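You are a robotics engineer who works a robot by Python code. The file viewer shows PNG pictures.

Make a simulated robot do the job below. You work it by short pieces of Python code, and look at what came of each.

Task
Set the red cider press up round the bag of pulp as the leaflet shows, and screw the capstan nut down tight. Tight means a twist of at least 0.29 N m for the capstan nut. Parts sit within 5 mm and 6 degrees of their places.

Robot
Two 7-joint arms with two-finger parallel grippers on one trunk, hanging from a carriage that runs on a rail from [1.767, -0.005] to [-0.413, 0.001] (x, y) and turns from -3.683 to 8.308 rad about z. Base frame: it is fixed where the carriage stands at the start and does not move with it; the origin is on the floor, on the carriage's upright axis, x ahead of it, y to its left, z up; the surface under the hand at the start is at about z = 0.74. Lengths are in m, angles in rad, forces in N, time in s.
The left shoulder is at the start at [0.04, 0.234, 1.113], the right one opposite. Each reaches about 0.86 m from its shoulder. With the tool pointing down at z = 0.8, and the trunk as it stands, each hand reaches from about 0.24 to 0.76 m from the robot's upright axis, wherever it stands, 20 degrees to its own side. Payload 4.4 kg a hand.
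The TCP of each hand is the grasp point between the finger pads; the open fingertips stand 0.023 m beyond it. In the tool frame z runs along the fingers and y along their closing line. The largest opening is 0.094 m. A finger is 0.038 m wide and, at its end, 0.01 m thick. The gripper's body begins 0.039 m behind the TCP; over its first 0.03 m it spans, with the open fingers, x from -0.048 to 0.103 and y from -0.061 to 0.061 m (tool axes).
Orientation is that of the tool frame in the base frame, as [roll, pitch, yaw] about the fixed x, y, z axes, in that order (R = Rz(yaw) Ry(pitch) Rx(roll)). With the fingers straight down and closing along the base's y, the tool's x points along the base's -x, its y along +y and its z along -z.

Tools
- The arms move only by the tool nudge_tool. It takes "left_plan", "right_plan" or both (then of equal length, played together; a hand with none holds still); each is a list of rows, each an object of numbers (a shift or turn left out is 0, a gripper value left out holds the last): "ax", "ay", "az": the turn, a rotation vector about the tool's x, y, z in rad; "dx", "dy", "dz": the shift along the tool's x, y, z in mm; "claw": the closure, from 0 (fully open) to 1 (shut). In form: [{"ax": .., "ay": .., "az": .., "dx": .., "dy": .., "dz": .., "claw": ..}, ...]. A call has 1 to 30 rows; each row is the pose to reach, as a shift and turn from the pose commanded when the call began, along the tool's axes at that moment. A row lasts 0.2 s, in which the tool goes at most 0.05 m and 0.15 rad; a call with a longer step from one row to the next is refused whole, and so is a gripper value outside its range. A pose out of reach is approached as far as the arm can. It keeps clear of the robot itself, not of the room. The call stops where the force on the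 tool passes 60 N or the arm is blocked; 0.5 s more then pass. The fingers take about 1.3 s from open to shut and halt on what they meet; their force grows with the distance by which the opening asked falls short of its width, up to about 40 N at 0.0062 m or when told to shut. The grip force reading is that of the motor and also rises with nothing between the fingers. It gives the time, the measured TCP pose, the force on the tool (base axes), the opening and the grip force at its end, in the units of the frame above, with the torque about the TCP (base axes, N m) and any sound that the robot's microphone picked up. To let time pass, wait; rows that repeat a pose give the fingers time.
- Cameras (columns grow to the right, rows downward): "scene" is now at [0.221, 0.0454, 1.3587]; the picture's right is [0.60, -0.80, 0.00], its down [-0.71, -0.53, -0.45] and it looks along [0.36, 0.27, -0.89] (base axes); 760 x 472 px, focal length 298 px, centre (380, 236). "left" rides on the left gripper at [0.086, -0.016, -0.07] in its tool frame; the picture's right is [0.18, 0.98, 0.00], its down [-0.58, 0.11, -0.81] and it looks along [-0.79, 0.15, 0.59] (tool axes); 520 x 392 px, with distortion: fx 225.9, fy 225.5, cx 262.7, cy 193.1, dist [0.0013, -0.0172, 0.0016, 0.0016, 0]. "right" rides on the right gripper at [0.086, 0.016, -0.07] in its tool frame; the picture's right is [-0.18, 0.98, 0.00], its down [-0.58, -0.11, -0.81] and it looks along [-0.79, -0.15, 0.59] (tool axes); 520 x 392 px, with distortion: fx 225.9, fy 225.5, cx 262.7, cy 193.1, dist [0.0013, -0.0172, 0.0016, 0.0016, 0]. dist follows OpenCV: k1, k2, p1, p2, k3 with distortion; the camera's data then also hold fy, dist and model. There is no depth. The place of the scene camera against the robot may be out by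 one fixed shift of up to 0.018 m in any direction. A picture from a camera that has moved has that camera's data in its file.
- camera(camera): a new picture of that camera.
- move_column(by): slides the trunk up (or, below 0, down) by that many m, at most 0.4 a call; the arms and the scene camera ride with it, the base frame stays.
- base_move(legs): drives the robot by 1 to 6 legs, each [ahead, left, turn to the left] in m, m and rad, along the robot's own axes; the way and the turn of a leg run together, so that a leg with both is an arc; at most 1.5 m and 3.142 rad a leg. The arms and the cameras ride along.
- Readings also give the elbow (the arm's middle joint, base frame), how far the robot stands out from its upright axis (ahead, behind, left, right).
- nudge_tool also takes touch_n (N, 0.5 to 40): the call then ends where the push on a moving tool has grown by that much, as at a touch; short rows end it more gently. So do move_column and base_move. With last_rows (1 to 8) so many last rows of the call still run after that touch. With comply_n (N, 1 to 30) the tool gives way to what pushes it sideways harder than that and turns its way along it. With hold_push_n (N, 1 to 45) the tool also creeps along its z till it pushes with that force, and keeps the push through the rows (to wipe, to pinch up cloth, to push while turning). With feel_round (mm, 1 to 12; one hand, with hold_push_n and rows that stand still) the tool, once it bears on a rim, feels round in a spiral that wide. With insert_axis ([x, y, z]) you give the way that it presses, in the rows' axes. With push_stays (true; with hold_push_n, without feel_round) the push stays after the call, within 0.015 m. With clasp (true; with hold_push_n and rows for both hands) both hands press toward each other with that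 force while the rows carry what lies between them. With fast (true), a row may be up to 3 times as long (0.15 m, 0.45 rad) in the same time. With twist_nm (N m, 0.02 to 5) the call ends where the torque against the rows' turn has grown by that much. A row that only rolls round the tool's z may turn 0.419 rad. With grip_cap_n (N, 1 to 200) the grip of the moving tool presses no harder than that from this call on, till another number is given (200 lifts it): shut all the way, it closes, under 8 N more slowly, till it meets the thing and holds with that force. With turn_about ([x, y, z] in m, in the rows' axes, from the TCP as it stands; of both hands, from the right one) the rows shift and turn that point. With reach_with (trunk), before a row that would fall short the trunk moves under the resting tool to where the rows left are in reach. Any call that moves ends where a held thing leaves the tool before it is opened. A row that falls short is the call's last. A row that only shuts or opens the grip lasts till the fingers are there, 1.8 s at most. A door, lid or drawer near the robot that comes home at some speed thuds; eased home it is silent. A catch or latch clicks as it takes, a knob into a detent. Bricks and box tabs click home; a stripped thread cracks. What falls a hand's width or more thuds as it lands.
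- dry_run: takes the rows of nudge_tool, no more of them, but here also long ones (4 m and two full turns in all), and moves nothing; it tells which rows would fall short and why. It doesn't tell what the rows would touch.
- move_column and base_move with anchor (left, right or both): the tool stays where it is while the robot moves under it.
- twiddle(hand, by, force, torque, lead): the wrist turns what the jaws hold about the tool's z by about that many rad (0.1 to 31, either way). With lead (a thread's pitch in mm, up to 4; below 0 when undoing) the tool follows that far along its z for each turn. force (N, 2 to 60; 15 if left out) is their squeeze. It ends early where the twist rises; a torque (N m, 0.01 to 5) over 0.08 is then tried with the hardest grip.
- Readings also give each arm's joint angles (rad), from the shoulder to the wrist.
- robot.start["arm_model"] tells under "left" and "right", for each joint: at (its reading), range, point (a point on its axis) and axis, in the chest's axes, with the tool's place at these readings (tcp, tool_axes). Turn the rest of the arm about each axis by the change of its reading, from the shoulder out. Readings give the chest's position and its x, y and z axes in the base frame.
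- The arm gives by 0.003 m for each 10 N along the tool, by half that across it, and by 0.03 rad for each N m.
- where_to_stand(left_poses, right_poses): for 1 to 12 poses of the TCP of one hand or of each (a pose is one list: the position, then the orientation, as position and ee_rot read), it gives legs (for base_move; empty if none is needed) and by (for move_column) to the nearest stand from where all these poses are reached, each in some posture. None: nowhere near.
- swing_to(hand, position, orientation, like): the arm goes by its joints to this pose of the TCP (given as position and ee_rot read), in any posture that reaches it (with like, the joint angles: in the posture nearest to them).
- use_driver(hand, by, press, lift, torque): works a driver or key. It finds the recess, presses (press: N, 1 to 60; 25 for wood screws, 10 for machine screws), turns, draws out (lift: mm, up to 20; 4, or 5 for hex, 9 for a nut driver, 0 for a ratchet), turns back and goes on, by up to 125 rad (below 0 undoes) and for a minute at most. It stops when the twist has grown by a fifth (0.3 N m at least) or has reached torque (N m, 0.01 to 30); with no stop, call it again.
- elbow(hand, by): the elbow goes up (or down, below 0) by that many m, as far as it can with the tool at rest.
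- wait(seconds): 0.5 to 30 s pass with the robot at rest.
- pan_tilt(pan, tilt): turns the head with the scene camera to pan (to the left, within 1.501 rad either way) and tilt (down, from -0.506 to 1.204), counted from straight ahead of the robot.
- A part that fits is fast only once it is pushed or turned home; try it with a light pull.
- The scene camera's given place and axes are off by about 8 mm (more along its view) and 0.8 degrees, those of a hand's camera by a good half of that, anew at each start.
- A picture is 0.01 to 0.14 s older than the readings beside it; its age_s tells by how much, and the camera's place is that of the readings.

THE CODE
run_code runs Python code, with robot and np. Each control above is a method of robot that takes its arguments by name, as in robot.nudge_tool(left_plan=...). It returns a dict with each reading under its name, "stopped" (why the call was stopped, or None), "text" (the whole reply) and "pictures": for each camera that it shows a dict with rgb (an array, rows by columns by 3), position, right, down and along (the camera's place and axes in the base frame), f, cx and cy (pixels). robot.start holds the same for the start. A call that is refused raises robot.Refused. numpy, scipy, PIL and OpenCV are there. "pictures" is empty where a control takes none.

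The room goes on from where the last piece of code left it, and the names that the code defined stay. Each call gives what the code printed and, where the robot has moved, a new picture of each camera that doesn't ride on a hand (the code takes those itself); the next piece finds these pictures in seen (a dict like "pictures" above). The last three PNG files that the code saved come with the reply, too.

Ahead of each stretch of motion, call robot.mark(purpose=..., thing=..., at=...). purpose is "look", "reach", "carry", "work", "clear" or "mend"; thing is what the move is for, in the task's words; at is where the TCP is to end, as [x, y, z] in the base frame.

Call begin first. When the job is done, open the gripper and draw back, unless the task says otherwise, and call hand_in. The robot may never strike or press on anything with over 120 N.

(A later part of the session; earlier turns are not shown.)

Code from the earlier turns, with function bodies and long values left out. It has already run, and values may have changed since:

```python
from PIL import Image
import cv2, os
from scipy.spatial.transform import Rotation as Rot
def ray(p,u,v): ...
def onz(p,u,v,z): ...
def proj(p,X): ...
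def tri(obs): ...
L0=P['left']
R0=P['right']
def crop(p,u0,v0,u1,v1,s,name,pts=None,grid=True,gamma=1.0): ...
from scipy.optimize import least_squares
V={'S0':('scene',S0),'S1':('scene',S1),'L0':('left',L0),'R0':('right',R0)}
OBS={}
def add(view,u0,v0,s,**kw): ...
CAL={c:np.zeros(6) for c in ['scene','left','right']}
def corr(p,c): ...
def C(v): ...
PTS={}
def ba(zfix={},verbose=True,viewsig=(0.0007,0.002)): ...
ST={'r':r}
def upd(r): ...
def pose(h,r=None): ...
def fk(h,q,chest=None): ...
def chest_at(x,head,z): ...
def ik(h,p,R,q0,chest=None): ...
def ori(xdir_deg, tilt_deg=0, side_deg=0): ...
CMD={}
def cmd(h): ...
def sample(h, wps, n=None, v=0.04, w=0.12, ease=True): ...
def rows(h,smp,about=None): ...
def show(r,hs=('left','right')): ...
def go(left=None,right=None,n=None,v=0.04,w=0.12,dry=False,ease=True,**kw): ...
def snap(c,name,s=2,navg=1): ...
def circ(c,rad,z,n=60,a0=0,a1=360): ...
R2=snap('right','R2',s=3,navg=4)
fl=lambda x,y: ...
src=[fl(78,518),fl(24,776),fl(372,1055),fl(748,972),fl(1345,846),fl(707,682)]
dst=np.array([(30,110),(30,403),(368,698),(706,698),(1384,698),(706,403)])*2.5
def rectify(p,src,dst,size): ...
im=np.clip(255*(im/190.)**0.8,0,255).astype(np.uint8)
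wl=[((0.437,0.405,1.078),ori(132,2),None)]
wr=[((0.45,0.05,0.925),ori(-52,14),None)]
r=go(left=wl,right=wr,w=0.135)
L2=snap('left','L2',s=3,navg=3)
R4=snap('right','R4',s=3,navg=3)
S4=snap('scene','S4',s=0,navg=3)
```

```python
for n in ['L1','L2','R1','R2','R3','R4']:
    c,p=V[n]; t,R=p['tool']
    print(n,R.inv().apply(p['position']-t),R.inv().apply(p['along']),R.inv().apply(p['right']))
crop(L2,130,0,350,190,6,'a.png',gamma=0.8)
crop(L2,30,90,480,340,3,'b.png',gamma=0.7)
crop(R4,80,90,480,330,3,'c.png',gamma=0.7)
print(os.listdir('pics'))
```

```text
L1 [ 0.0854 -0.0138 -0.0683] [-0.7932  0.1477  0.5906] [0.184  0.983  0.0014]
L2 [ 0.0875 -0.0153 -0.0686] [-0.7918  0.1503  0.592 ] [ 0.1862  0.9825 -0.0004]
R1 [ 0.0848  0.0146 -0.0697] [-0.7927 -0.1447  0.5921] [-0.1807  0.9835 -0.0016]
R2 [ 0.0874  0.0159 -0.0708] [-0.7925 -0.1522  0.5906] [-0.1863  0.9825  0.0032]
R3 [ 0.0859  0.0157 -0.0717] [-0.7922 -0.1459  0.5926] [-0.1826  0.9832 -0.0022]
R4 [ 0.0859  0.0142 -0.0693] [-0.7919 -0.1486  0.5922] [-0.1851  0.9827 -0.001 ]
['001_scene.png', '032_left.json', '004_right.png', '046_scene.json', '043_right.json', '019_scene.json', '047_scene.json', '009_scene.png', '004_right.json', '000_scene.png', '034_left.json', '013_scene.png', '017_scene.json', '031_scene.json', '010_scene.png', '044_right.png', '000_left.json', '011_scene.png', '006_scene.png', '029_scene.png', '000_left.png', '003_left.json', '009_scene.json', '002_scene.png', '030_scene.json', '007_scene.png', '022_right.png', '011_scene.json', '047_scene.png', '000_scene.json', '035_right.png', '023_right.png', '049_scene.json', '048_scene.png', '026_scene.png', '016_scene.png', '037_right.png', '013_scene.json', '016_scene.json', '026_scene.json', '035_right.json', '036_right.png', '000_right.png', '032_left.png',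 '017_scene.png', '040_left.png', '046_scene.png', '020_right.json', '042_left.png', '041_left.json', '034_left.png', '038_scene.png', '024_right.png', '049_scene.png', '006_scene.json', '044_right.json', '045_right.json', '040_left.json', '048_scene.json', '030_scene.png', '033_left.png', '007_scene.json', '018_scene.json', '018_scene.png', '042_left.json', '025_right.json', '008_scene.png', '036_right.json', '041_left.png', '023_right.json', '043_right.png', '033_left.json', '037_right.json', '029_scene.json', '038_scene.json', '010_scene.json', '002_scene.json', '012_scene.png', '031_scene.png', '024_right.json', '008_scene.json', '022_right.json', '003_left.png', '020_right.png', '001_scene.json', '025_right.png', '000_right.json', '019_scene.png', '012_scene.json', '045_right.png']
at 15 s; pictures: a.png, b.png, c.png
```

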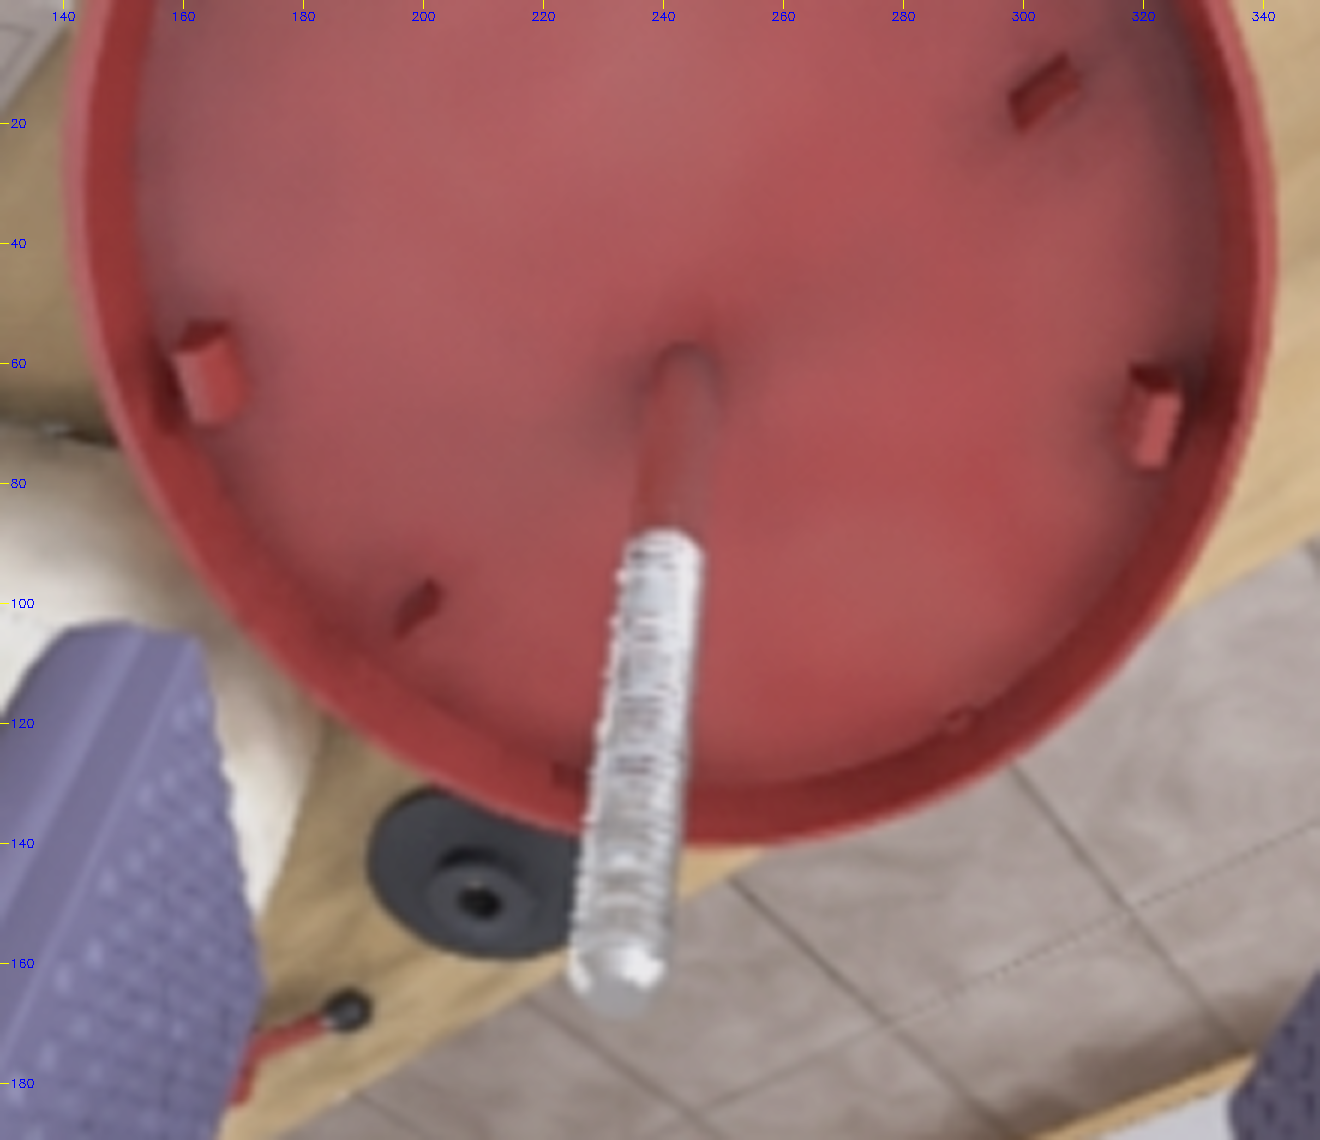

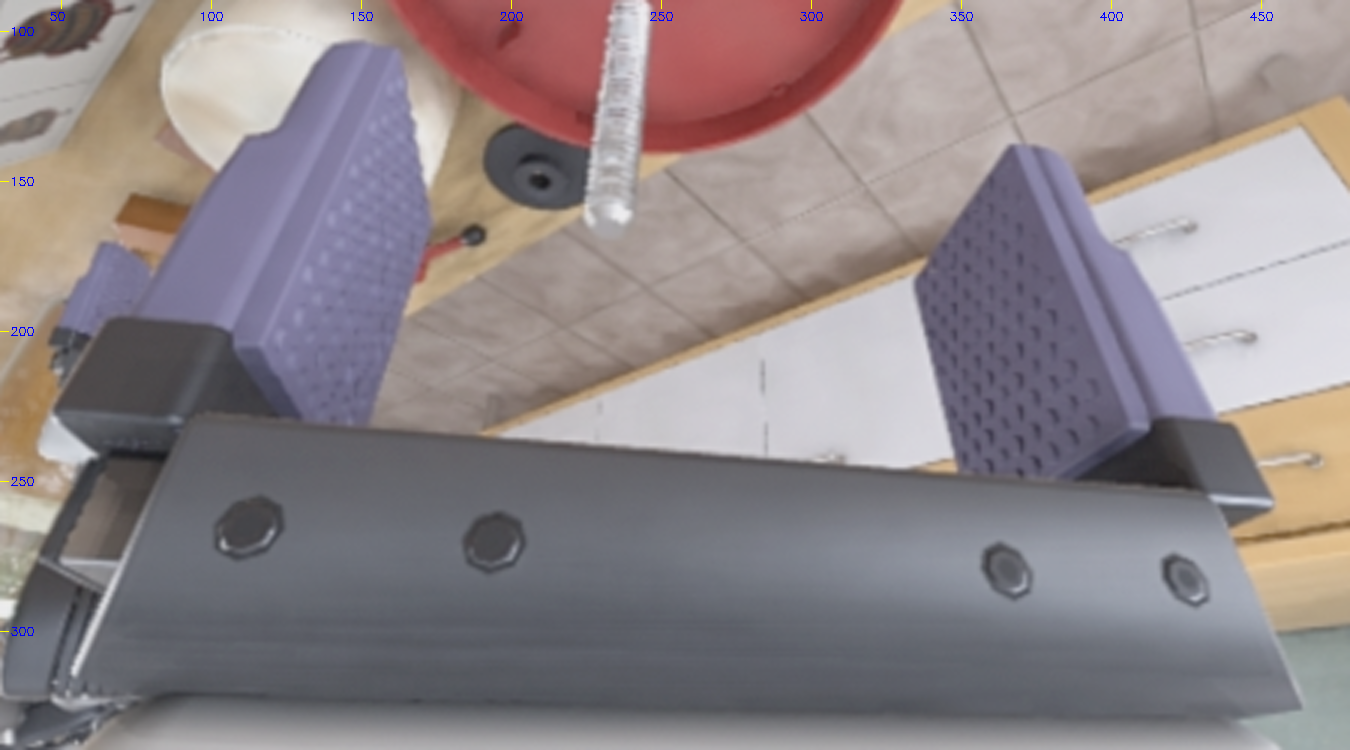

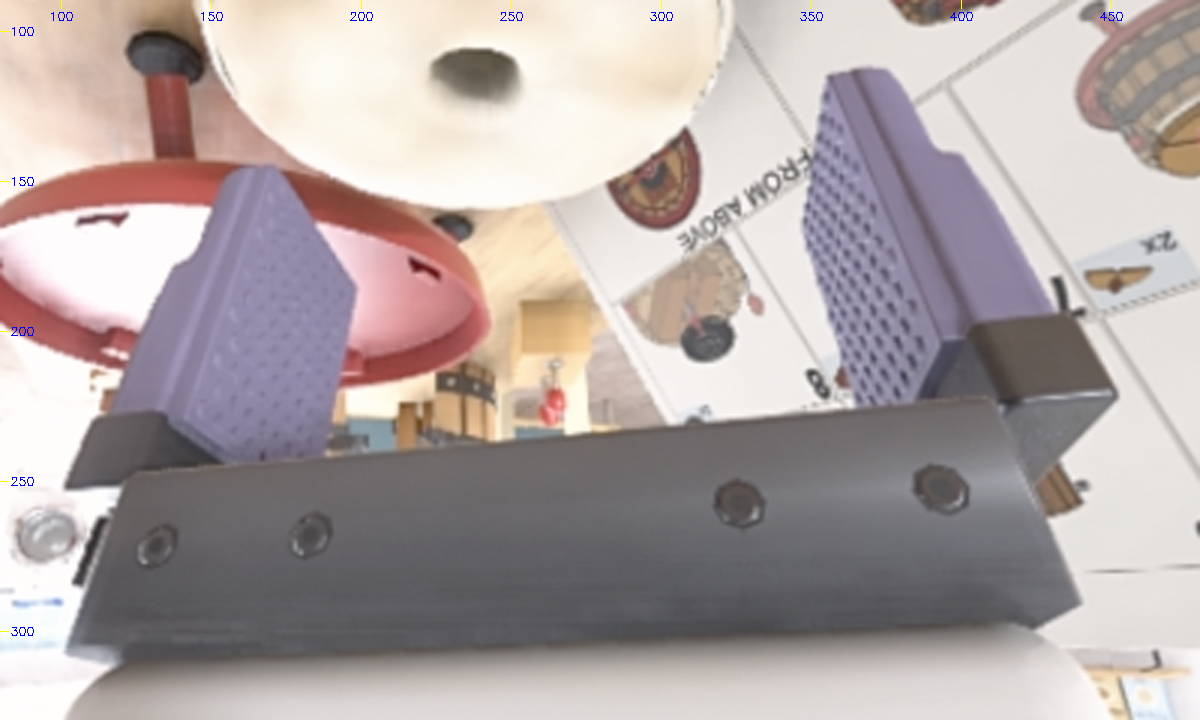

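```python
NOM={}
for h,sy in (('left',-1),('right',1)):
    Bs=[]
    for n,(c,p) in V.items():
        if c==h and 'tool' in p:
            t,R=p['tool']; Bs.append(R.inv()*Rot.from_matrix(np.c_[p['right'],p['down'],p['along']]))
    NOM[h]=Rot.concatenate(Bs).mean()
# symmetric nominal
Mx=np.diag([1,-1,1.]); Mi=np.diag([-1,1,1.])
Rl=Rot.concatenate([NOM['left'],Rot.from_matrix(Mx@NOM['right'].as_matrix()@Mi)]).mean()
NOM={'left':(np.array([0.086,-0.0155,-0.07]),Rl),'right':(np.array([0.086,0.0155,-0.07]),Rot.from_matrix(Mx@Rl.as_matrix()@Mi))}
def smooth(c,p):
    if c=='scene' or 'tool' not in p or p.get('sm'): return p
    t,R=p['tool']; o,Rc=NOM[c]
    B=Rot.concatenate([R*Rc,Rot.from_matrix(np.c_[p['right'],p['down'],p['along']])]).mean()
    q=dict(p); q['position']=(p['position']+t+R.apply(o))/2; M=B.as_matrix(); q['right'],q['down'],q['along']=M.T; q['sm']=True
    q['tool2']=(q['position']-(B*Rc.inv()).apply(o),B*Rc.inv())
    return q
L0['tool']=pose('left',robot.start); R0['tool']=pose('right',robot.start)
for n in list(V): V[n]=(V[n][0],smooth(*V[n]))
_snap=snap
def snap(c,name,s=2,navg=3):
    p=smooth(c,_snap(c,name,s,navg)); V[name]=(c,p); return p
def toolcam(h,cal=None):
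    o,Rc=NOM[h]; M=Rc.as_matrix()
    return corr(dict(L0,position=o,right=M[:,0],down=M[:,1],along=M[:,2]),CAL[h] if cal is None else cal)
GO={'left':np.array([(249,527),(494,542),(1007,571),(1186,579),(195,414),(1210,493),(64,690),(1303,710),(399,47),(1012,146),(432,222),(913,283),(265,350),(1135,432)])/3+[29.5,89.5],
    'right':np.array([(157,545),(311,535),(739,503),(941,489),(127,474),(992,398),(65,654),(1082,604),(274,165),(828,73),(358,290),(802,222),(184,430),(942,340)])/3+[79.5,89.5]}
G0=np.array([0.021,0.024,0.045,-0.047, 0.02,0.055,-0.039,-0.06, 0.0185,0.047,0.0225,-0.022]); GS=np.array([.01,.02,.02,.02,.01,.02,.001,.02,.001,.0003,.001,.01]); G=G0.copy()
def gpts(g):
    xs,y1,y2,zs,xr,yr,zr,zt,xp,yp,zp,zq=g
    return np.array([(xs,-y2,zs),(xs,-y1,zs),(xs,y1,zs),(xs,y2,zs),(xr,-yr,zr),(xr,yr,zr),(xr,-yr,zt),(xr,yr,zt),(xp,-yp,zp),(xp,yp,zp),(-xp,-yp,zp),(-xp,yp,zp),(xp,-yp,zq),(xp,yp,zq)])
GW=np.array([.5]*4+[1.2]*4+[1.2]*6)[:,None]
DV={}
def C(v): return corr(V[v][1],CAL[V[v][0]]+DV.get(v,0))
def ba(zfix={},verbose=True,viewsig=(0.0007,0.0017)):
    global G
    names=[k for k in OBS if len(OBS[k])>=2]
    views=sorted({v for k in names for v in OBS[k]})
    X0=[tri([(C(v),*uv) for v,uv in OBS[k].items()])[0] for k in names]
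    cams=['scene','left','right']
    x0=np.r_[np.concatenate([CAL[c] for c in cams]),np.concatenate([DV.get(v,np.zeros(6)) for v in views]),G,np.concatenate(X0)]
    sig={'scene':np.array([.007,.007,.01,.01,.01,.01]),'left':np.array([.003,.003,.005,.006,.006,.006]),'right':np.array([.003,.003,.005,.006,.006,.006])}
    n1=18+6*len(views); n0=n1+12
    byv={v:([i for i,k in enumerate(names) if v in OBS[k]],np.array([OBS[k][v] for k in names if v in OBS[k]])) for v in views}
    def f(x,parts=False):
        cal={c:x[6*i:6*i+6] for i,c in enumerate(cams)}
        X=x[n0:].reshape(-1,3); out=[]; R={}; g=x[n1:n0]
        for j,v in enumerate(views):
            dv=x[18+6*j:24+6*j]
            q=corr(V[v][1],cal[V[v][0]]+dv); idx,uv=byv[v]
            e=proj(q,X[idx])-uv; R[v]=dict(zip([names[i] for i in idx],e))
            k=1.6 if V[v][0]=='scene' else 1
            out+= [e.ravel()/0.6, dv/np.r_[[viewsig[0]]*3,[viewsig[1]]*3]/k]
        for c in cams: out.append(cal[c]/sig[c])
        for h in GO:
            e=proj(toolcam(h,cal[h]),gpts(g))-GO[h]; R[h]=e; out.append((e/GW).ravel())
        out.append((g-G0)/GS)
        for k,z in zfix.items(): out.append([(X[names.index(k),2]-z)/0.001])
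        return R if parts else np.concatenate(out)
    s=least_squares(f,x0,loss='soft_l1',f_scale=2.0,x_scale=0.01,max_nfev=25)
    for i,c in enumerate(cams): CAL[c]=s.x[6*i:6*i+6]
    for j,v in enumerate(views): DV[v]=s.x[18+6*j:24+6*j]
    G=s.x[n1:n0]; R=f(s.x,True)
    for i,k in enumerate(names):
        PTS[k]=s.x[n0+3*i:n0+3*i+3]
        if verbose is True or (verbose and k in verbose): print(k,PTS[k],{v:np.round(R[v][k],1).tolist() for v in OBS[k]})
    print(CAL,s.cost,'\nG',G,'grip rms',[np.sqrt((R[h]**2).mean()).round(2) for h in GO])
add('L2',130,0,6,spb=(684,370),spt=(617,992),ths=(662,560),ribm=(424,622),ribp=(1054,107),lugmm=(200,387),lugpp=(1157,432),wash=(480,903),nutp=(347,1011))
add('R4',0,0,3,bagh=(716,346),wash=(166,36),pin1=(791,688),pin2=(796,675))
add('R3',0,0,2,bagh=(566,67),pin1=(47,330),pin2=(85,321),lugmm=(179,146))
add('S3',0,0,2,spb=(708,444),spt=(690,358),bagh=(828,605),nuth=(1007,621),nutm=(1055,683),nutp=(961,567),pin1=(438,491),pin2=(474,510),lugmp=(617,431),lugpm=(799,450),lugmm=(711,530),tc=(582,182),lf1=(481,642),eyeA1=(509,364),eyeA2=(421,250),eyeB1=(458,398),eyeB2=(353,295))
add('L1',0,0,2,tc=(683,332),eyeA2=(892,160),lugpp=(298,160),ribp=(320,62))
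ba()
```

```text
wash [0.5934 0.1248 0.7587] {'S0': [0.0, -0.1], 'S1': [0.1, 0.0], 'L0': [-0.0, -0.2], 'R0': [0.1, 0.2], 'L2': [0.1, -0.1], 'R4': [0.0, 0.0]}
spb [0.4755 0.3379 0.811 ] {'S0': [0.0, 0.3], 'S1': [-0.4, 0.6], 'L0': [0.5, 0.1], 'L2': [-0.1, 0.7], 'S3': [0.1, 0.8]}
spt [0.4761 0.3384 1.0023] {'S0': [-0.3, -0.2], 'S1': [0.0, 0.2], 'L2': [0.2, 0.2], 'S3': [0.2, 0.4]}
ths [0.4761 0.3381 0.8866] {'S0': [0.7, -0.1], 'S1': [-0.4, 0.2], 'L0': [-0.3, -0.5], 'L2': [0.5, 0.1]}
ribm [0.4771 0.245  0.8207] {'S0': [-0.2, -0.1], 'S1': [0.7, -0.2], 'L0': [0.1, -0.1], 'R0': [0.4, 0.6], 'L2': [-0.5, -0.4]}
ribp [0.4767 0.4329 0.8223] {'S0': [-0.1, 0.4], 'S1': [0.1, -0.2], 'L0': [-0.1, 1.0], 'L2': [-0.1, -0.7], 'L1': [-0.2, -0.0]}
lugpm [0.5464 0.2554 0.8256] {'S0': [0.5, 0.4], 'S1': [0.3, -0.1], 'L0': [-0.0, 0.5], 'R0': [0.3, -0.4], 'S3': [-0.2, -0.4]}
lugmp [0.4061 0.4215 0.8263] {'S0': [0.2, 0.2], 'S1': [-0.1, 0.1], 'L0': [-0.0, -0.0], 'S3': [0.1, -0.3]}
lugmm [0.4066 0.2541 0.8245] {'S0': [0.1, -0.4], 'S1': [-1.1, 0.3], 'L2': [-0.0, 0.1], 'R3': [0.6, -0.4], 'S3': [-0.1, -0.6]}
bagh [0.4413 0.1039 0.8322] {'S0': [0.2, -0.4], 'S1': [0.1, -0.6], 'R0': [-0.4, -0.9], 'R4': [-0.1, 0.1], 'R3': [-0.2, -0.0], 'S3': [0.6, -0.2]}
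lugpp [0.5466 0.4215 0.825 ] {'L0': [0.1, -0.1], 'R0': [-0.1, -0.4], 'L2': [0.3, -0.1], 'L1': [-0.5, 0.3]}
nuth [ 0.5864 -0.0467  0.7754] {'R0': [-0.0, 0.1], 'S0': [-0.1, -0.1], 'S1': [-0.3, 0.4], 'S3': [0.4, 0.1]}
nutm [ 0.5754 -0.127   0.7608] {'R0': [0.1, 0.4], 'S0': [-0.1, 0.4], 'S1': [0.3, -0.3], 'S3': [-0.5, 0.0]}
nutp [0.6019 0.0303 0.7594] {'R0': [0.0, 0.2], 'S0': [0.0, -0.2], 'S1': [0.7, 0.0], 'L2': [-0.0, 0.0], 'S3': [-0.6, -0.2]}
eyeA1 [0.3646 0.57   0.8489] {'S0': [-0.1, 0.1], 'L0': [-0.0, -0.1], 'S3': [0.2, -0.4]}
eyeA2 [0.38   0.7991 0.8435] {'S0': [-1.1, 0.0], 'L0': [-0.3, -0.1], 'S3': [0.4, 0.3], 'L1': [0.1, 0.2]}
tc [0.6583 0.8684 0.734 ] {'S0': [0.3, -0.4], 'L0': [0.2, 0.1], 'S3': [-0.1, -0.2], 'L1': [-0.1, -0.7]}
pin1 [0.2089 0.5007 0.8275] {'S0': [-0.2, 0.4], 'R4': [-0.6, 0.0], 'R3': [-0.2, 0.2], 'S3': [0.2, 0.4]}
pin2 [0.227  0.4522 0.8293] {'S0': [-0.2, 0.0], 'R4': [0.3, 0.2], 'R3': [-0.2, -0.1], 'S3': [0.4, 0.1]}
eyeB1 [0.2912 0.5864 0.8327] {'S0': [0.6, 0.0], 'S3': [-0.7, -0.1]}
eyeB2 [0.2765 0.8111 0.8314] {'S0': [-0.0, 0.0], 'S3': [0.0, 0.0]}
lf1 [0.197  0.2582 1.0051] {'S0': [-0.2, -0.1], 'S1': [0.2, -0.4], 'S3': [-0.7, 0.2]}
{'scene': array([-0.0002,  0.0046,  0.002 ,  0.006 , -0.0041, -0.0057]), 'left': array([-0.0014, -0.0009,  0.008 , -0.0002,  0.0006,  0.001 ]), 'right': array([-0.0005, -0.0013, -0.0033, -0.001 ,  0.003 ,  0.0081])} 49.23184444363101 
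G [ 0.025   0.0217  0.0395 -0.048   0.0243  0.0472 -0.039  -0.0585  0.0182  0.0473  0.0221 -0.0291] grip rms [np.float64(0.76), np.float64(0.9)]
at 15 s; pictures: none, as the robot has not moved
```

```python
import json
def loadpic(n):
    j=json.load(open(f'pics/{n}.json')); p={k:(np.array(v) if isinstance(v,list) else v) for k,v in j.items()}
    p['rgb']=np.array(Image.open(f'pics/{n}.png').convert('RGB')); return p
S2b=loadpic('026_scene'); V['S2b']=('scene',S2b); print({k:v for k,v in S2b.items() if k!='rgb'})
X=np.r_[circ((0.4413,0.1039),0.072,0.829),circ((0.4413,0.1039),0.075,0.79),circ((0.4413,0.1039),0.012,0.832,20),circ((0.4765,0.338),0.128,0.832)]
crop(R4,50,0,350,230,5,'a.png',pts=proj(C('R4'),X),gamma=1.3)
dj=(0.487,-0.44)
X=np.r_[circ(dj,0.088,0.745),circ(dj,0.088,0.92),circ(dj,0.022,1.03,20)]
crop(S2b,440,100,700,340,4,'b.png',pts=proj(C('S2b'),X))
X=np.r_[circ((0.4413,0.1039),0.072,0.829),circ((0.4413,0.1039),0.075,0.75),circ((0.4765,0.338),0.128,0.832)]
crop(S4,280,150,500,370,5,'c.png',pts=proj(C('S4'),X))
```

```text
{'position': array([ 0.2254, -0.0096,  1.4719]), 'right': array([-0.1473, -0.9891, -0.0002]), 'down': array([-0.9222,  0.1374, -0.3614]), 'along': array([ 0.3575, -0.0531, -0.9324]), 'f': 297.5, 'cx': 380.0, 'cy': 236.0, 'age_s': 0.114}
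at 15 s; pictures: a.png, b.png, c.png
```

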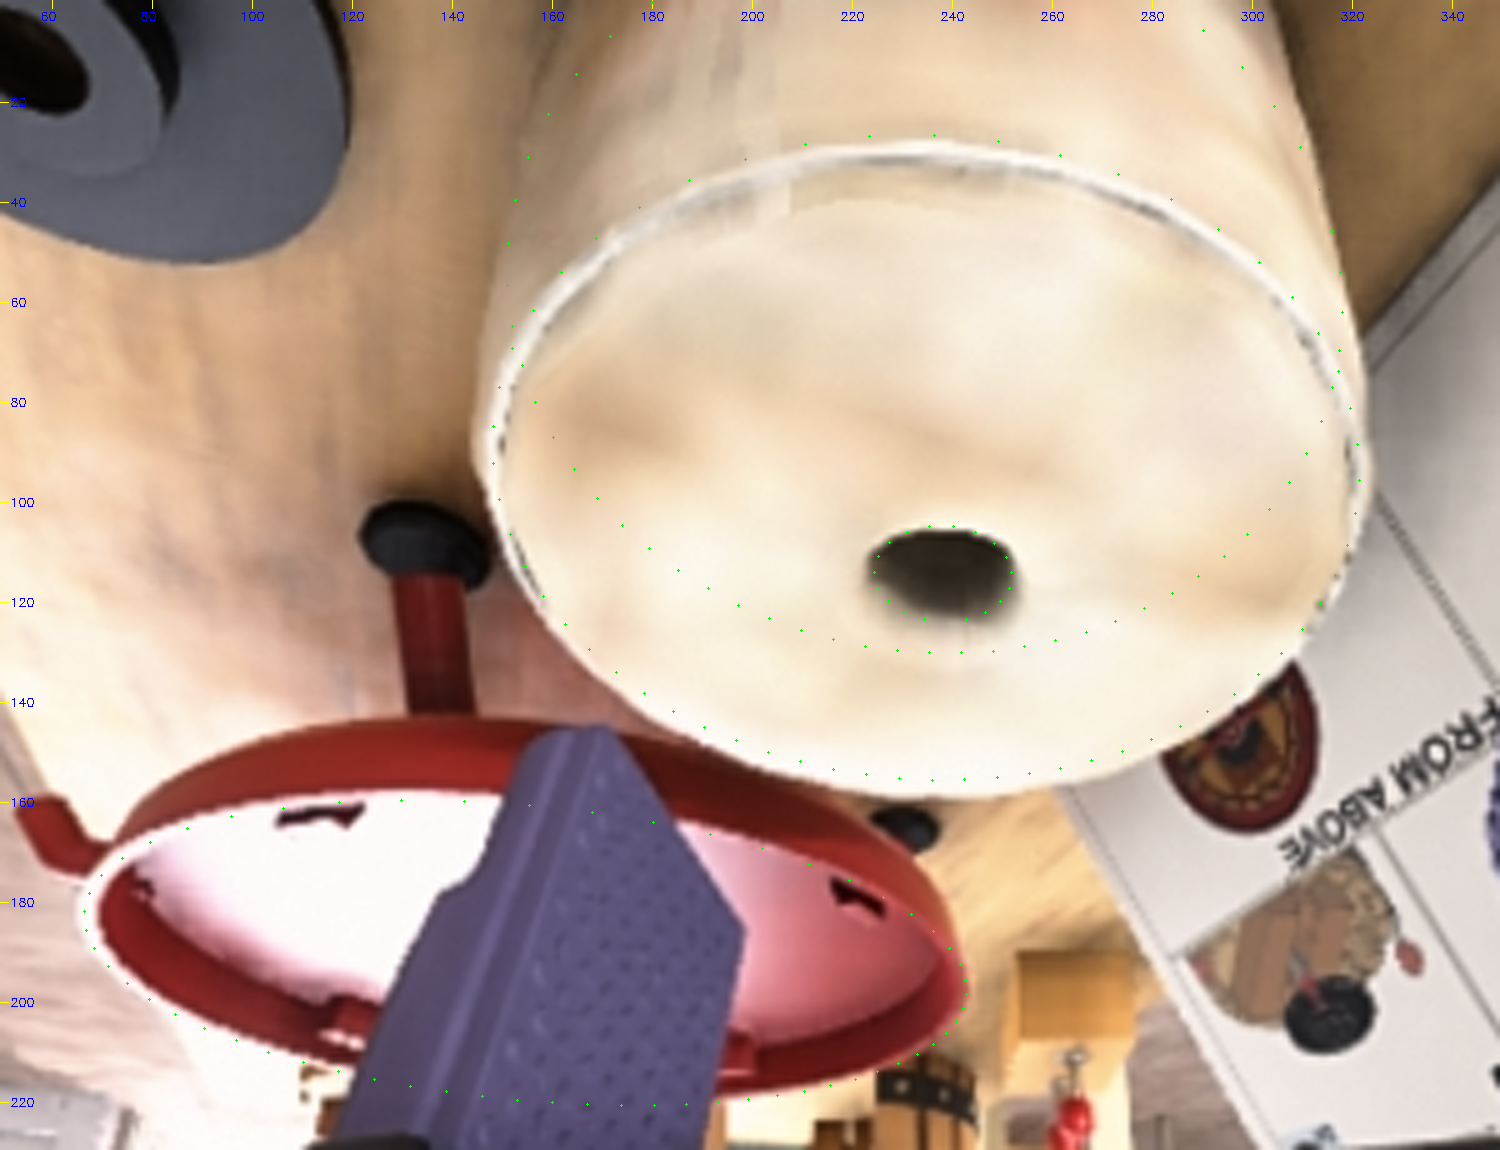

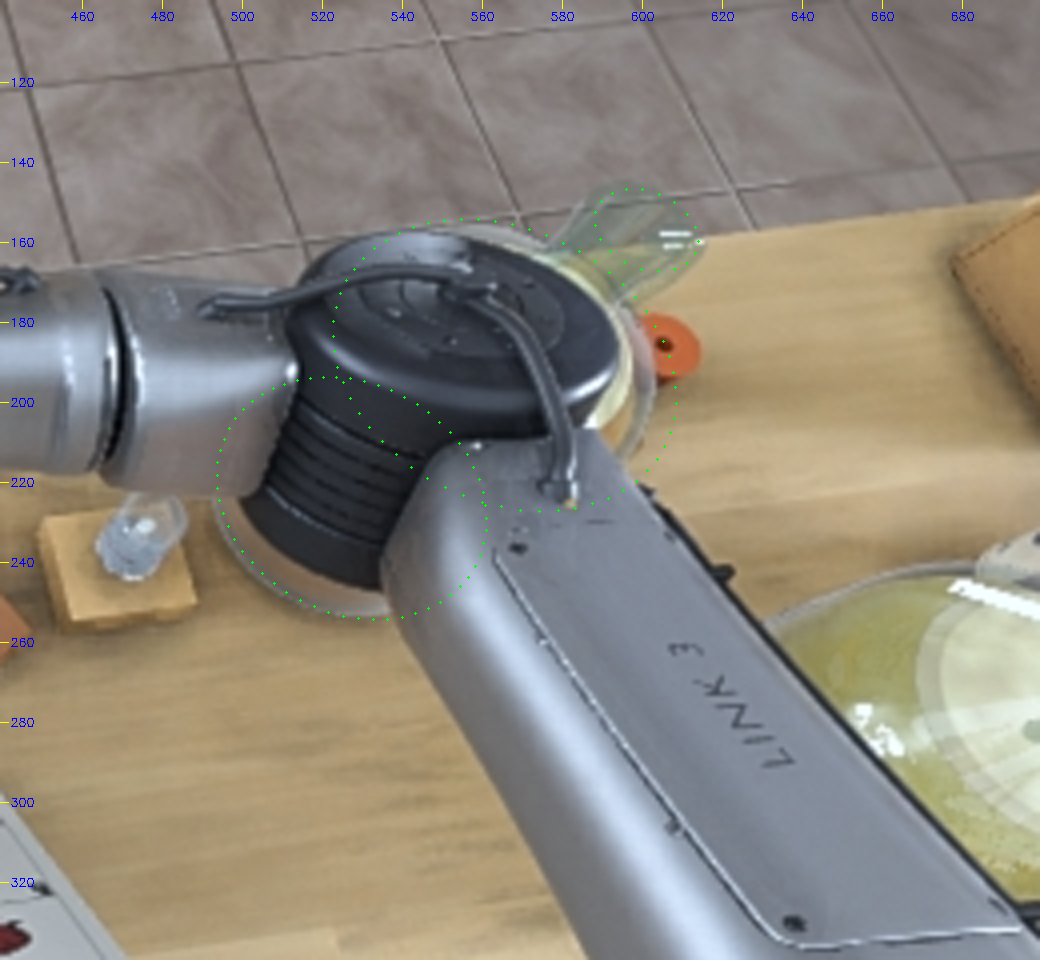

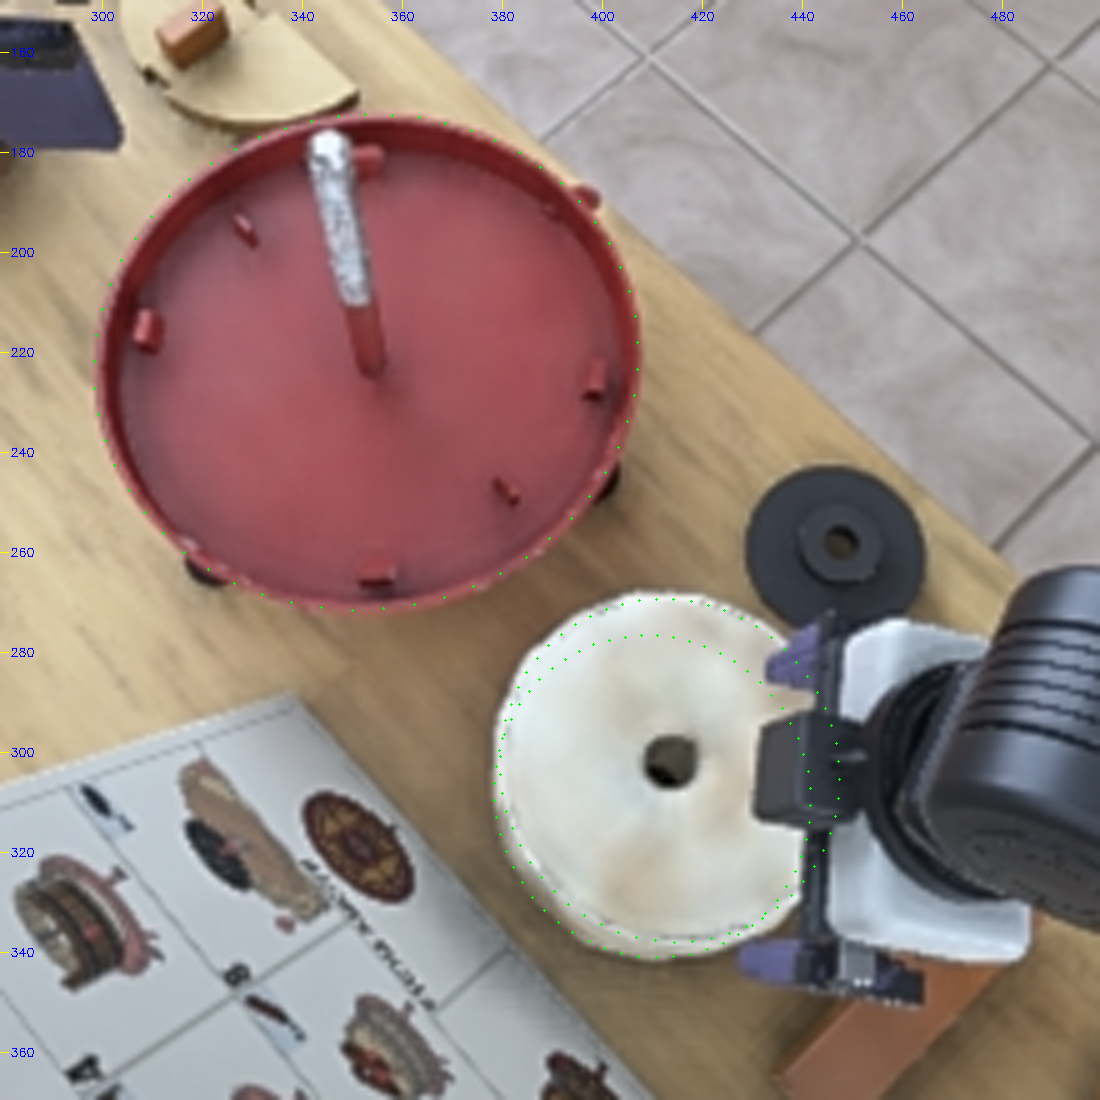

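```python
def intool(view,toolview):
    p=C(view); t,R=V[toolview][1]['tool2']; q=dict(p)
    q['position']=R.inv().apply(p['position']-t)
    for k in ('right','down','along'): q[k]=R.inv().apply(p[k])
    return q
print(tri([(intool('S3','R3'),425,262),(intool('S4','R4'),434.5,303.5)]))
BAG=np.array([0.4415,0.1042]); SP=np.array([0.4762,0.3382])
nv=np.array([np.cos(np.radians(85)),np.sin(np.radians(85))])
RL=ori(85,8); RR=ori(-95,8)
def cl(c,d,z): return np.r_[c+d*nv,z],np.r_[c-d*nv,z]
pl,pr=cl(BAG,0.088,0.875)
wl=[((0.447,0.23,1.055),ori(98,6),None),(np.r_[pl[:2],0.98],RL,None),(pl,RL,None)]
wr=[(np.r_[pr[:2],0.90],ori(-85,9),None),(pr,RR,None)]
S=go(left=wl,right=wr,dry=True)
for h,pf in (('left',cl(BAG,0.088,0.815)[0]),('right',cl(BAG,0.088,0.815)[1])):
    q=np.array(ST['r'][h+'_joint angles'])
    for p,R,c in S[h][::3]+[S[h][-1],(pf,S[h][-1][1],0)]:
        q,e1,e2=ik(h,p,R,q); pts=fk(h,q)[2]; print(h,p,q,round(e1,1),pts[3],pts[5])
```

```text
(array([-0.0528,  0.0021, -0.0785]), [array([0.4, 0.6]), array([ 0.3, -0.7])])
12 every row is in reach
left [0.4379 0.3896 1.0779] [ 1.0142  1.1871 -0.9011  2.2597  1.512  -1.77   -0.085 ] 0.0 [0.1891 0.5981 1.1648] [0.434  0.3946 1.2398]
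left [0.4438 0.2867 1.0698] [ 1.0638  0.9295 -0.9824  2.3421  1.4819 -1.8192 -0.0835] 0.0 [0.2724 0.5608 1.1307] [0.44   0.2985 1.2314]
left [0.4481 0.21   1.034 ] [ 1.0378  0.7314 -1.0984  2.3288  1.3759 -1.7876 -0.2514] 0.0 [0.3236 0.5151 1.0956] [0.4474 0.2291 1.1948]
left [0.4492 0.1919 0.9184] [ 0.8691  0.7112 -1.2707  2.2085  1.1083 -1.597  -0.482 ] 0.0 [0.2999 0.5025 1.0458] [0.4512 0.2143 1.0788]
left [0.4492 0.1919 0.875 ] [ 0.8094  0.7062 -1.3156  2.1397  1.0242 -1.5221 -0.5276] 0.0 [0.2889 0.4983 1.03  ] [0.4512 0.2143 1.0354]
left [0.4492 0.1919 0.815 ] [ 0.7362  0.6856 -1.3675  2.0215  0.9301 -1.4126 -0.5877] 0.0 [0.277  0.4891 1.0095] [0.4512 0.2143 0.9754]
right [0.4487 0.0474 0.9249] [ 1.0977  0.4859 -1.5574  2.163   1.1894 -1.4027 -0.3468] 0.0 [ 0.5398 -0.3034  1.0773] [0.4717 0.0165 1.0823]
right [0.4403 0.0299 0.9204] [ 1.0579  0.5233 -1.5535  2.231   1.1025 -1.4418 -0.1173] 0.0 [ 0.5312 -0.3183  1.0681] [ 0.4553 -0.0003  1.0788]
right [0.4348 0.0185 0.9089] [ 1.0046  0.5395 -1.5522  2.2639  1.0056 -1.4893  0.1131] 0.0 [ 0.521 -0.326  1.054] [ 0.4414 -0.0091  1.0684]
right [0.4338 0.0165 0.8886] [ 0.9408  0.53   -1.5516  2.2449  0.9111 -1.5271  0.3182] 0.0 [ 0.5098 -0.3251  1.0353] [ 0.4337 -0.0073  1.0488]
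right [0.4338 0.0165 0.875 ] [ 0.909   0.5256 -1.5558  2.2223  0.869  -1.5278  0.3838] 0.0 [ 0.5036 -0.3248  1.0261] [ 0.4318 -0.0059  1.0354]
right [0.4338 0.0165 0.815 ] [ 0.8343  0.5215 -1.6173  2.1003  0.7655 -1.4143  0.33  ] 0.0 [ 0.4866 -0.327   1.0048] [ 0.4318 -0.0059  0.9754]
at 15 s; pictures: scene
```

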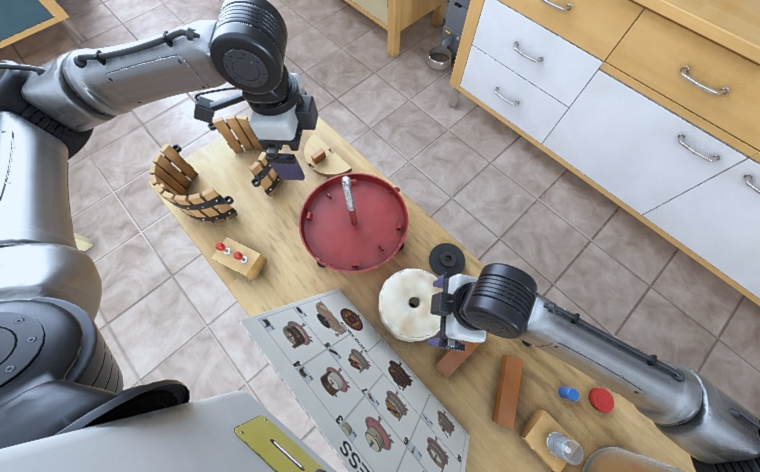

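```python
robot.mark(purpose="reach",thing="bag of pulp",at=[0.434,0.0165,0.82])
r=upd(robot.elbow(hand='right',by=0.11)); show(r,('right',))
r=upd(robot.elbow(hand='left',by=0.07)); show(r,('left',))
r=go(left=wl,right=wr,v=0.035)
L3=snap('left','L3',s=2); R5=snap('right','R5',s=2)
```

```text
t 16.6 stopped: None | chest [0.1222, 0.0007, 1.2339] [0.1186, 0.0001, 0.203]
  right [0.4497 0.0485 0.9253] xdir -51.9 z [-0.153  0.193 -0.969] F [0.3, 0.7, -0.4] T [-0.01, -0.01, -0.01] gap 0.0938 0.1 
     q [1.447, 0.429, -1.934, 2.155, 1.307, -1.056, -0.264] elb [0.5763, -0.2781, 1.1797]
t 18.1 stopped: None | chest [0.1199, -0.0003, 1.2321] [0.1186, 0.0001, 0.203]
  left [0.4376 0.4063 1.0789] xdir 132.1 z [ 0.024 -0.027 -0.999] F [-0.2, 0.0, 0.1] T [0.0, 0.06, 0.02] gap 0.094 0.0 
     q [1.653, 1.285, -1.639, 2.241, 1.599, -1.531, -0.086] elb [0.1734, 0.6067, 1.2404]
t 21.1 stopped: None | chest [0.1214, -0.0005, 1.2355] [0.1186, 0.0001, 0.203]
  left [0.4508 0.1905 0.8754] xdir 84.7 z [-0.011 -0.14  -0.99 ] F [-0.3, 0.1, 0.0] T [-0.01, -0.02, -0.02] gap 0.094 0.1 
     q [1.244, 0.698, -1.834, 2.135, 1.14, -1.189, -0.351] elb [0.3515, 0.5081, 1.1306]
  right [0.4325 0.0157 0.8759] xdir -95.0 z [ 0.016  0.138 -0.99 ] F [0.2, 0.0, 0.5] T [-0.01, -0.01, 0.03] gap 0.0938 0.0 
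     q [1.255, 0.475, -1.93, 2.227, 0.946, -1.253, 0.606] elb [0.5566, -0.2993, 1.1145]
   ["left joints allow a turn about the tool's z of: [2.967, -3.84]", "right joints allow a turn about the tool's z of: [3.142, -4.189]"]
at 21 s; pictures: scene, L3.png, R5.png
```

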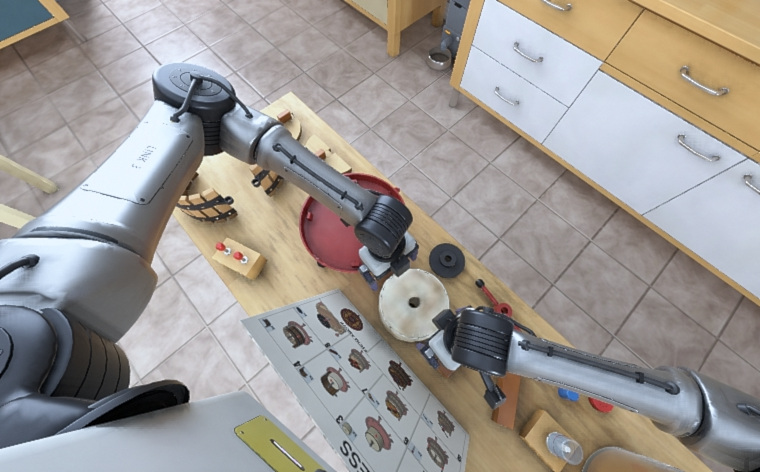

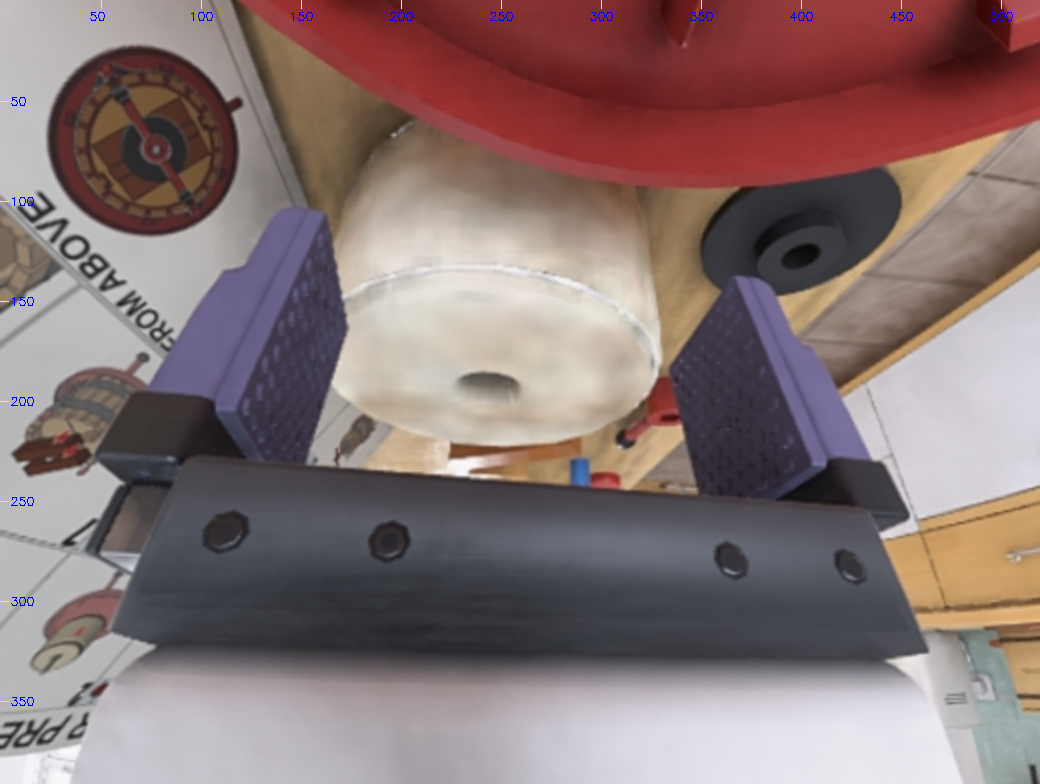

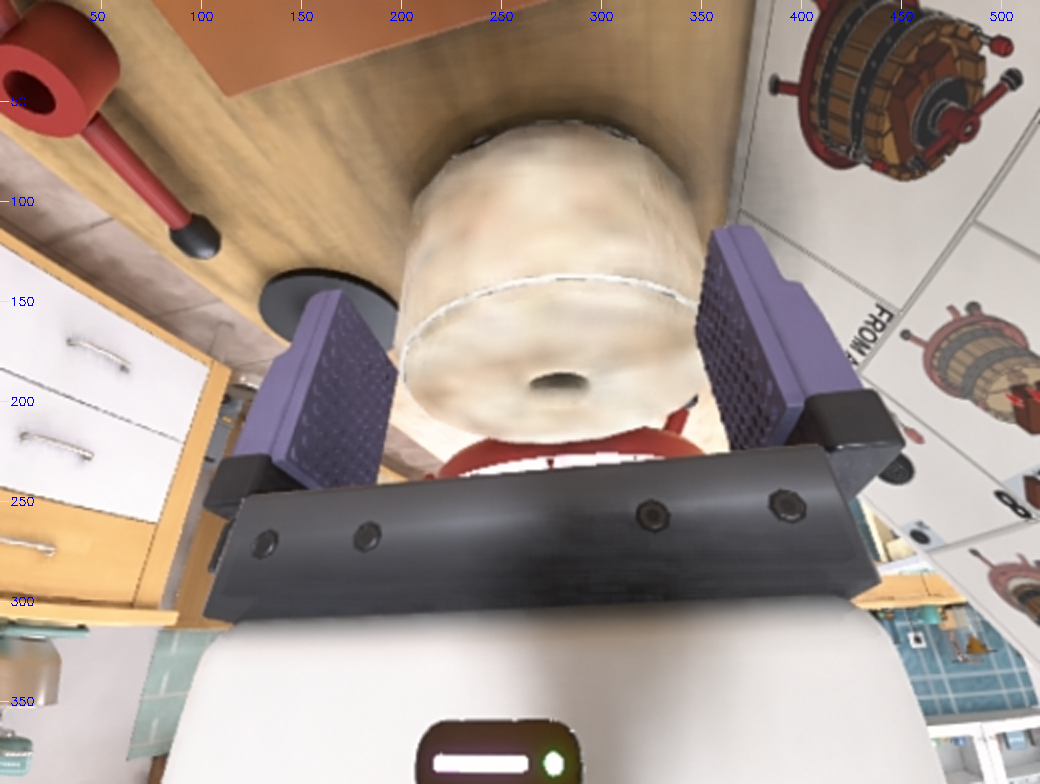

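```python
X=np.r_[circ(BAG,0.073,0.8315),circ(BAG,0.0757,0.79),circ(BAG,0.012,0.834,20),circ(SP,0.128,0.830,200)]
crop(L3,120,0,460,240,4,'a.png',pts=proj(C('L3'),X))
crop(R5,150,30,400,250,5,'b.png',pts=proj(C('R5'),X))
crop(L3,10,10,135,130,10,'c.png',gamma=0.7)
def segdist(a,b,c,d):
    s=np.linspace(0,1,40)[:,None]; A=a+(b-a)*s; B=np.array(c)+(np.array(d)-np.array(c))*s
    return np.linalg.norm(A[:,None]-B[None],axis=2).min()
nv=np.array([np.cos(np.radians(82)),np.sin(np.radians(82))]); RL=ori(82,8); RR=ori(-98,8)
q,_,_=ik('left',cl(BAG,0.084,0.81)[0],RL,np.array(ST['r']['left_joint angles'])); pts=fk('left',q)[2]
print(pts[3:],segdist(pts[4],pts[5],np.r_[SP,0.81],np.r_[SP,1.003]))
```

```text
Traceback (most recent call last):
  File "code20", line 3, in <module>
    crop(L3,120,0,460,240,4,'a.png',pts=proj(C('L3'),X))
    ~~~~^^^^^^^^^^^^^^^^^^^^^^^^^^^^^^^^^^^^^^^^^^^^^^^^
  File "code4", line 14, in crop
    cv2.circle(im,(int(round((q[0]-u0+0.5)*s)),int(round((q[1]-v0+0.5)*s))),1,(0,255,0),-1)
    ~~~~~~~~~~^^^^^^^^^^^^^^^^^^^^^^^^^^^^^^^^^^^^^^^^^^^^^^^^^^^^^^^^^^^^^^^^^^^^^^^^^^^^^
cv2.error: OpenCV(4.12.0) :-1: error: (-5:Bad argument) in function 'circle'
> Overload resolution failed:
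>  - Can't parse 'center'. Sequence item with index 0 has a wrong type
>  - Can't parse 'center'. Sequence item with index 0 has a wrong type
at 21 s; pictures: none, as the robot has not moved
```

```python
def pj(v,X):
    p=C(v) if isinstance(v,str) else v
    X=np.atleast_2d(X); D=X-p['position']; ok=(D@p['along'])>0.55*np.linalg.norm(D,axis=1)
    return proj(p,X[ok])
crop(L3,120,0,460,240,4,'a.png',pts=pj('L3',X))
crop(R5,150,30,400,250,5,'b.png',pts=pj('R5',X))
crop(L3,10,10,135,130,10,'c.png',gamma=0.7)
def segdist(a,b,c,d):
    s=np.linspace(0,1,40)[:,None]; A=a+(b-a)*s; B=np.array(c)+(np.array(d)-np.array(c))*s
    return np.linalg.norm(A[:,None]-B[None],axis=2).min()
nv=np.array([np.cos(np.radians(82)),np.sin(np.radians(82))]); RL=ori(82,8); RR=ori(-98,8)
q,_,_=ik('left',cl(BAG,0.084,0.81)[0],RL,np.array(ST['r']['left_joint angles'])); pts=fk('left',q)[2]
print(pts[3:],segdist(pts[4],pts[5],np.r_[SP,0.81],np.r_[SP,1.003]))
```

```text
[[0.3511 0.4924 1.0968]
 [0.4009 0.4104 1.0455]
 [0.4564 0.2097 0.9704]
 [0.4553 0.2022 0.916 ]] 0.05420859948160099
at 21 s; pictures: a.png, b.png, c.png
```

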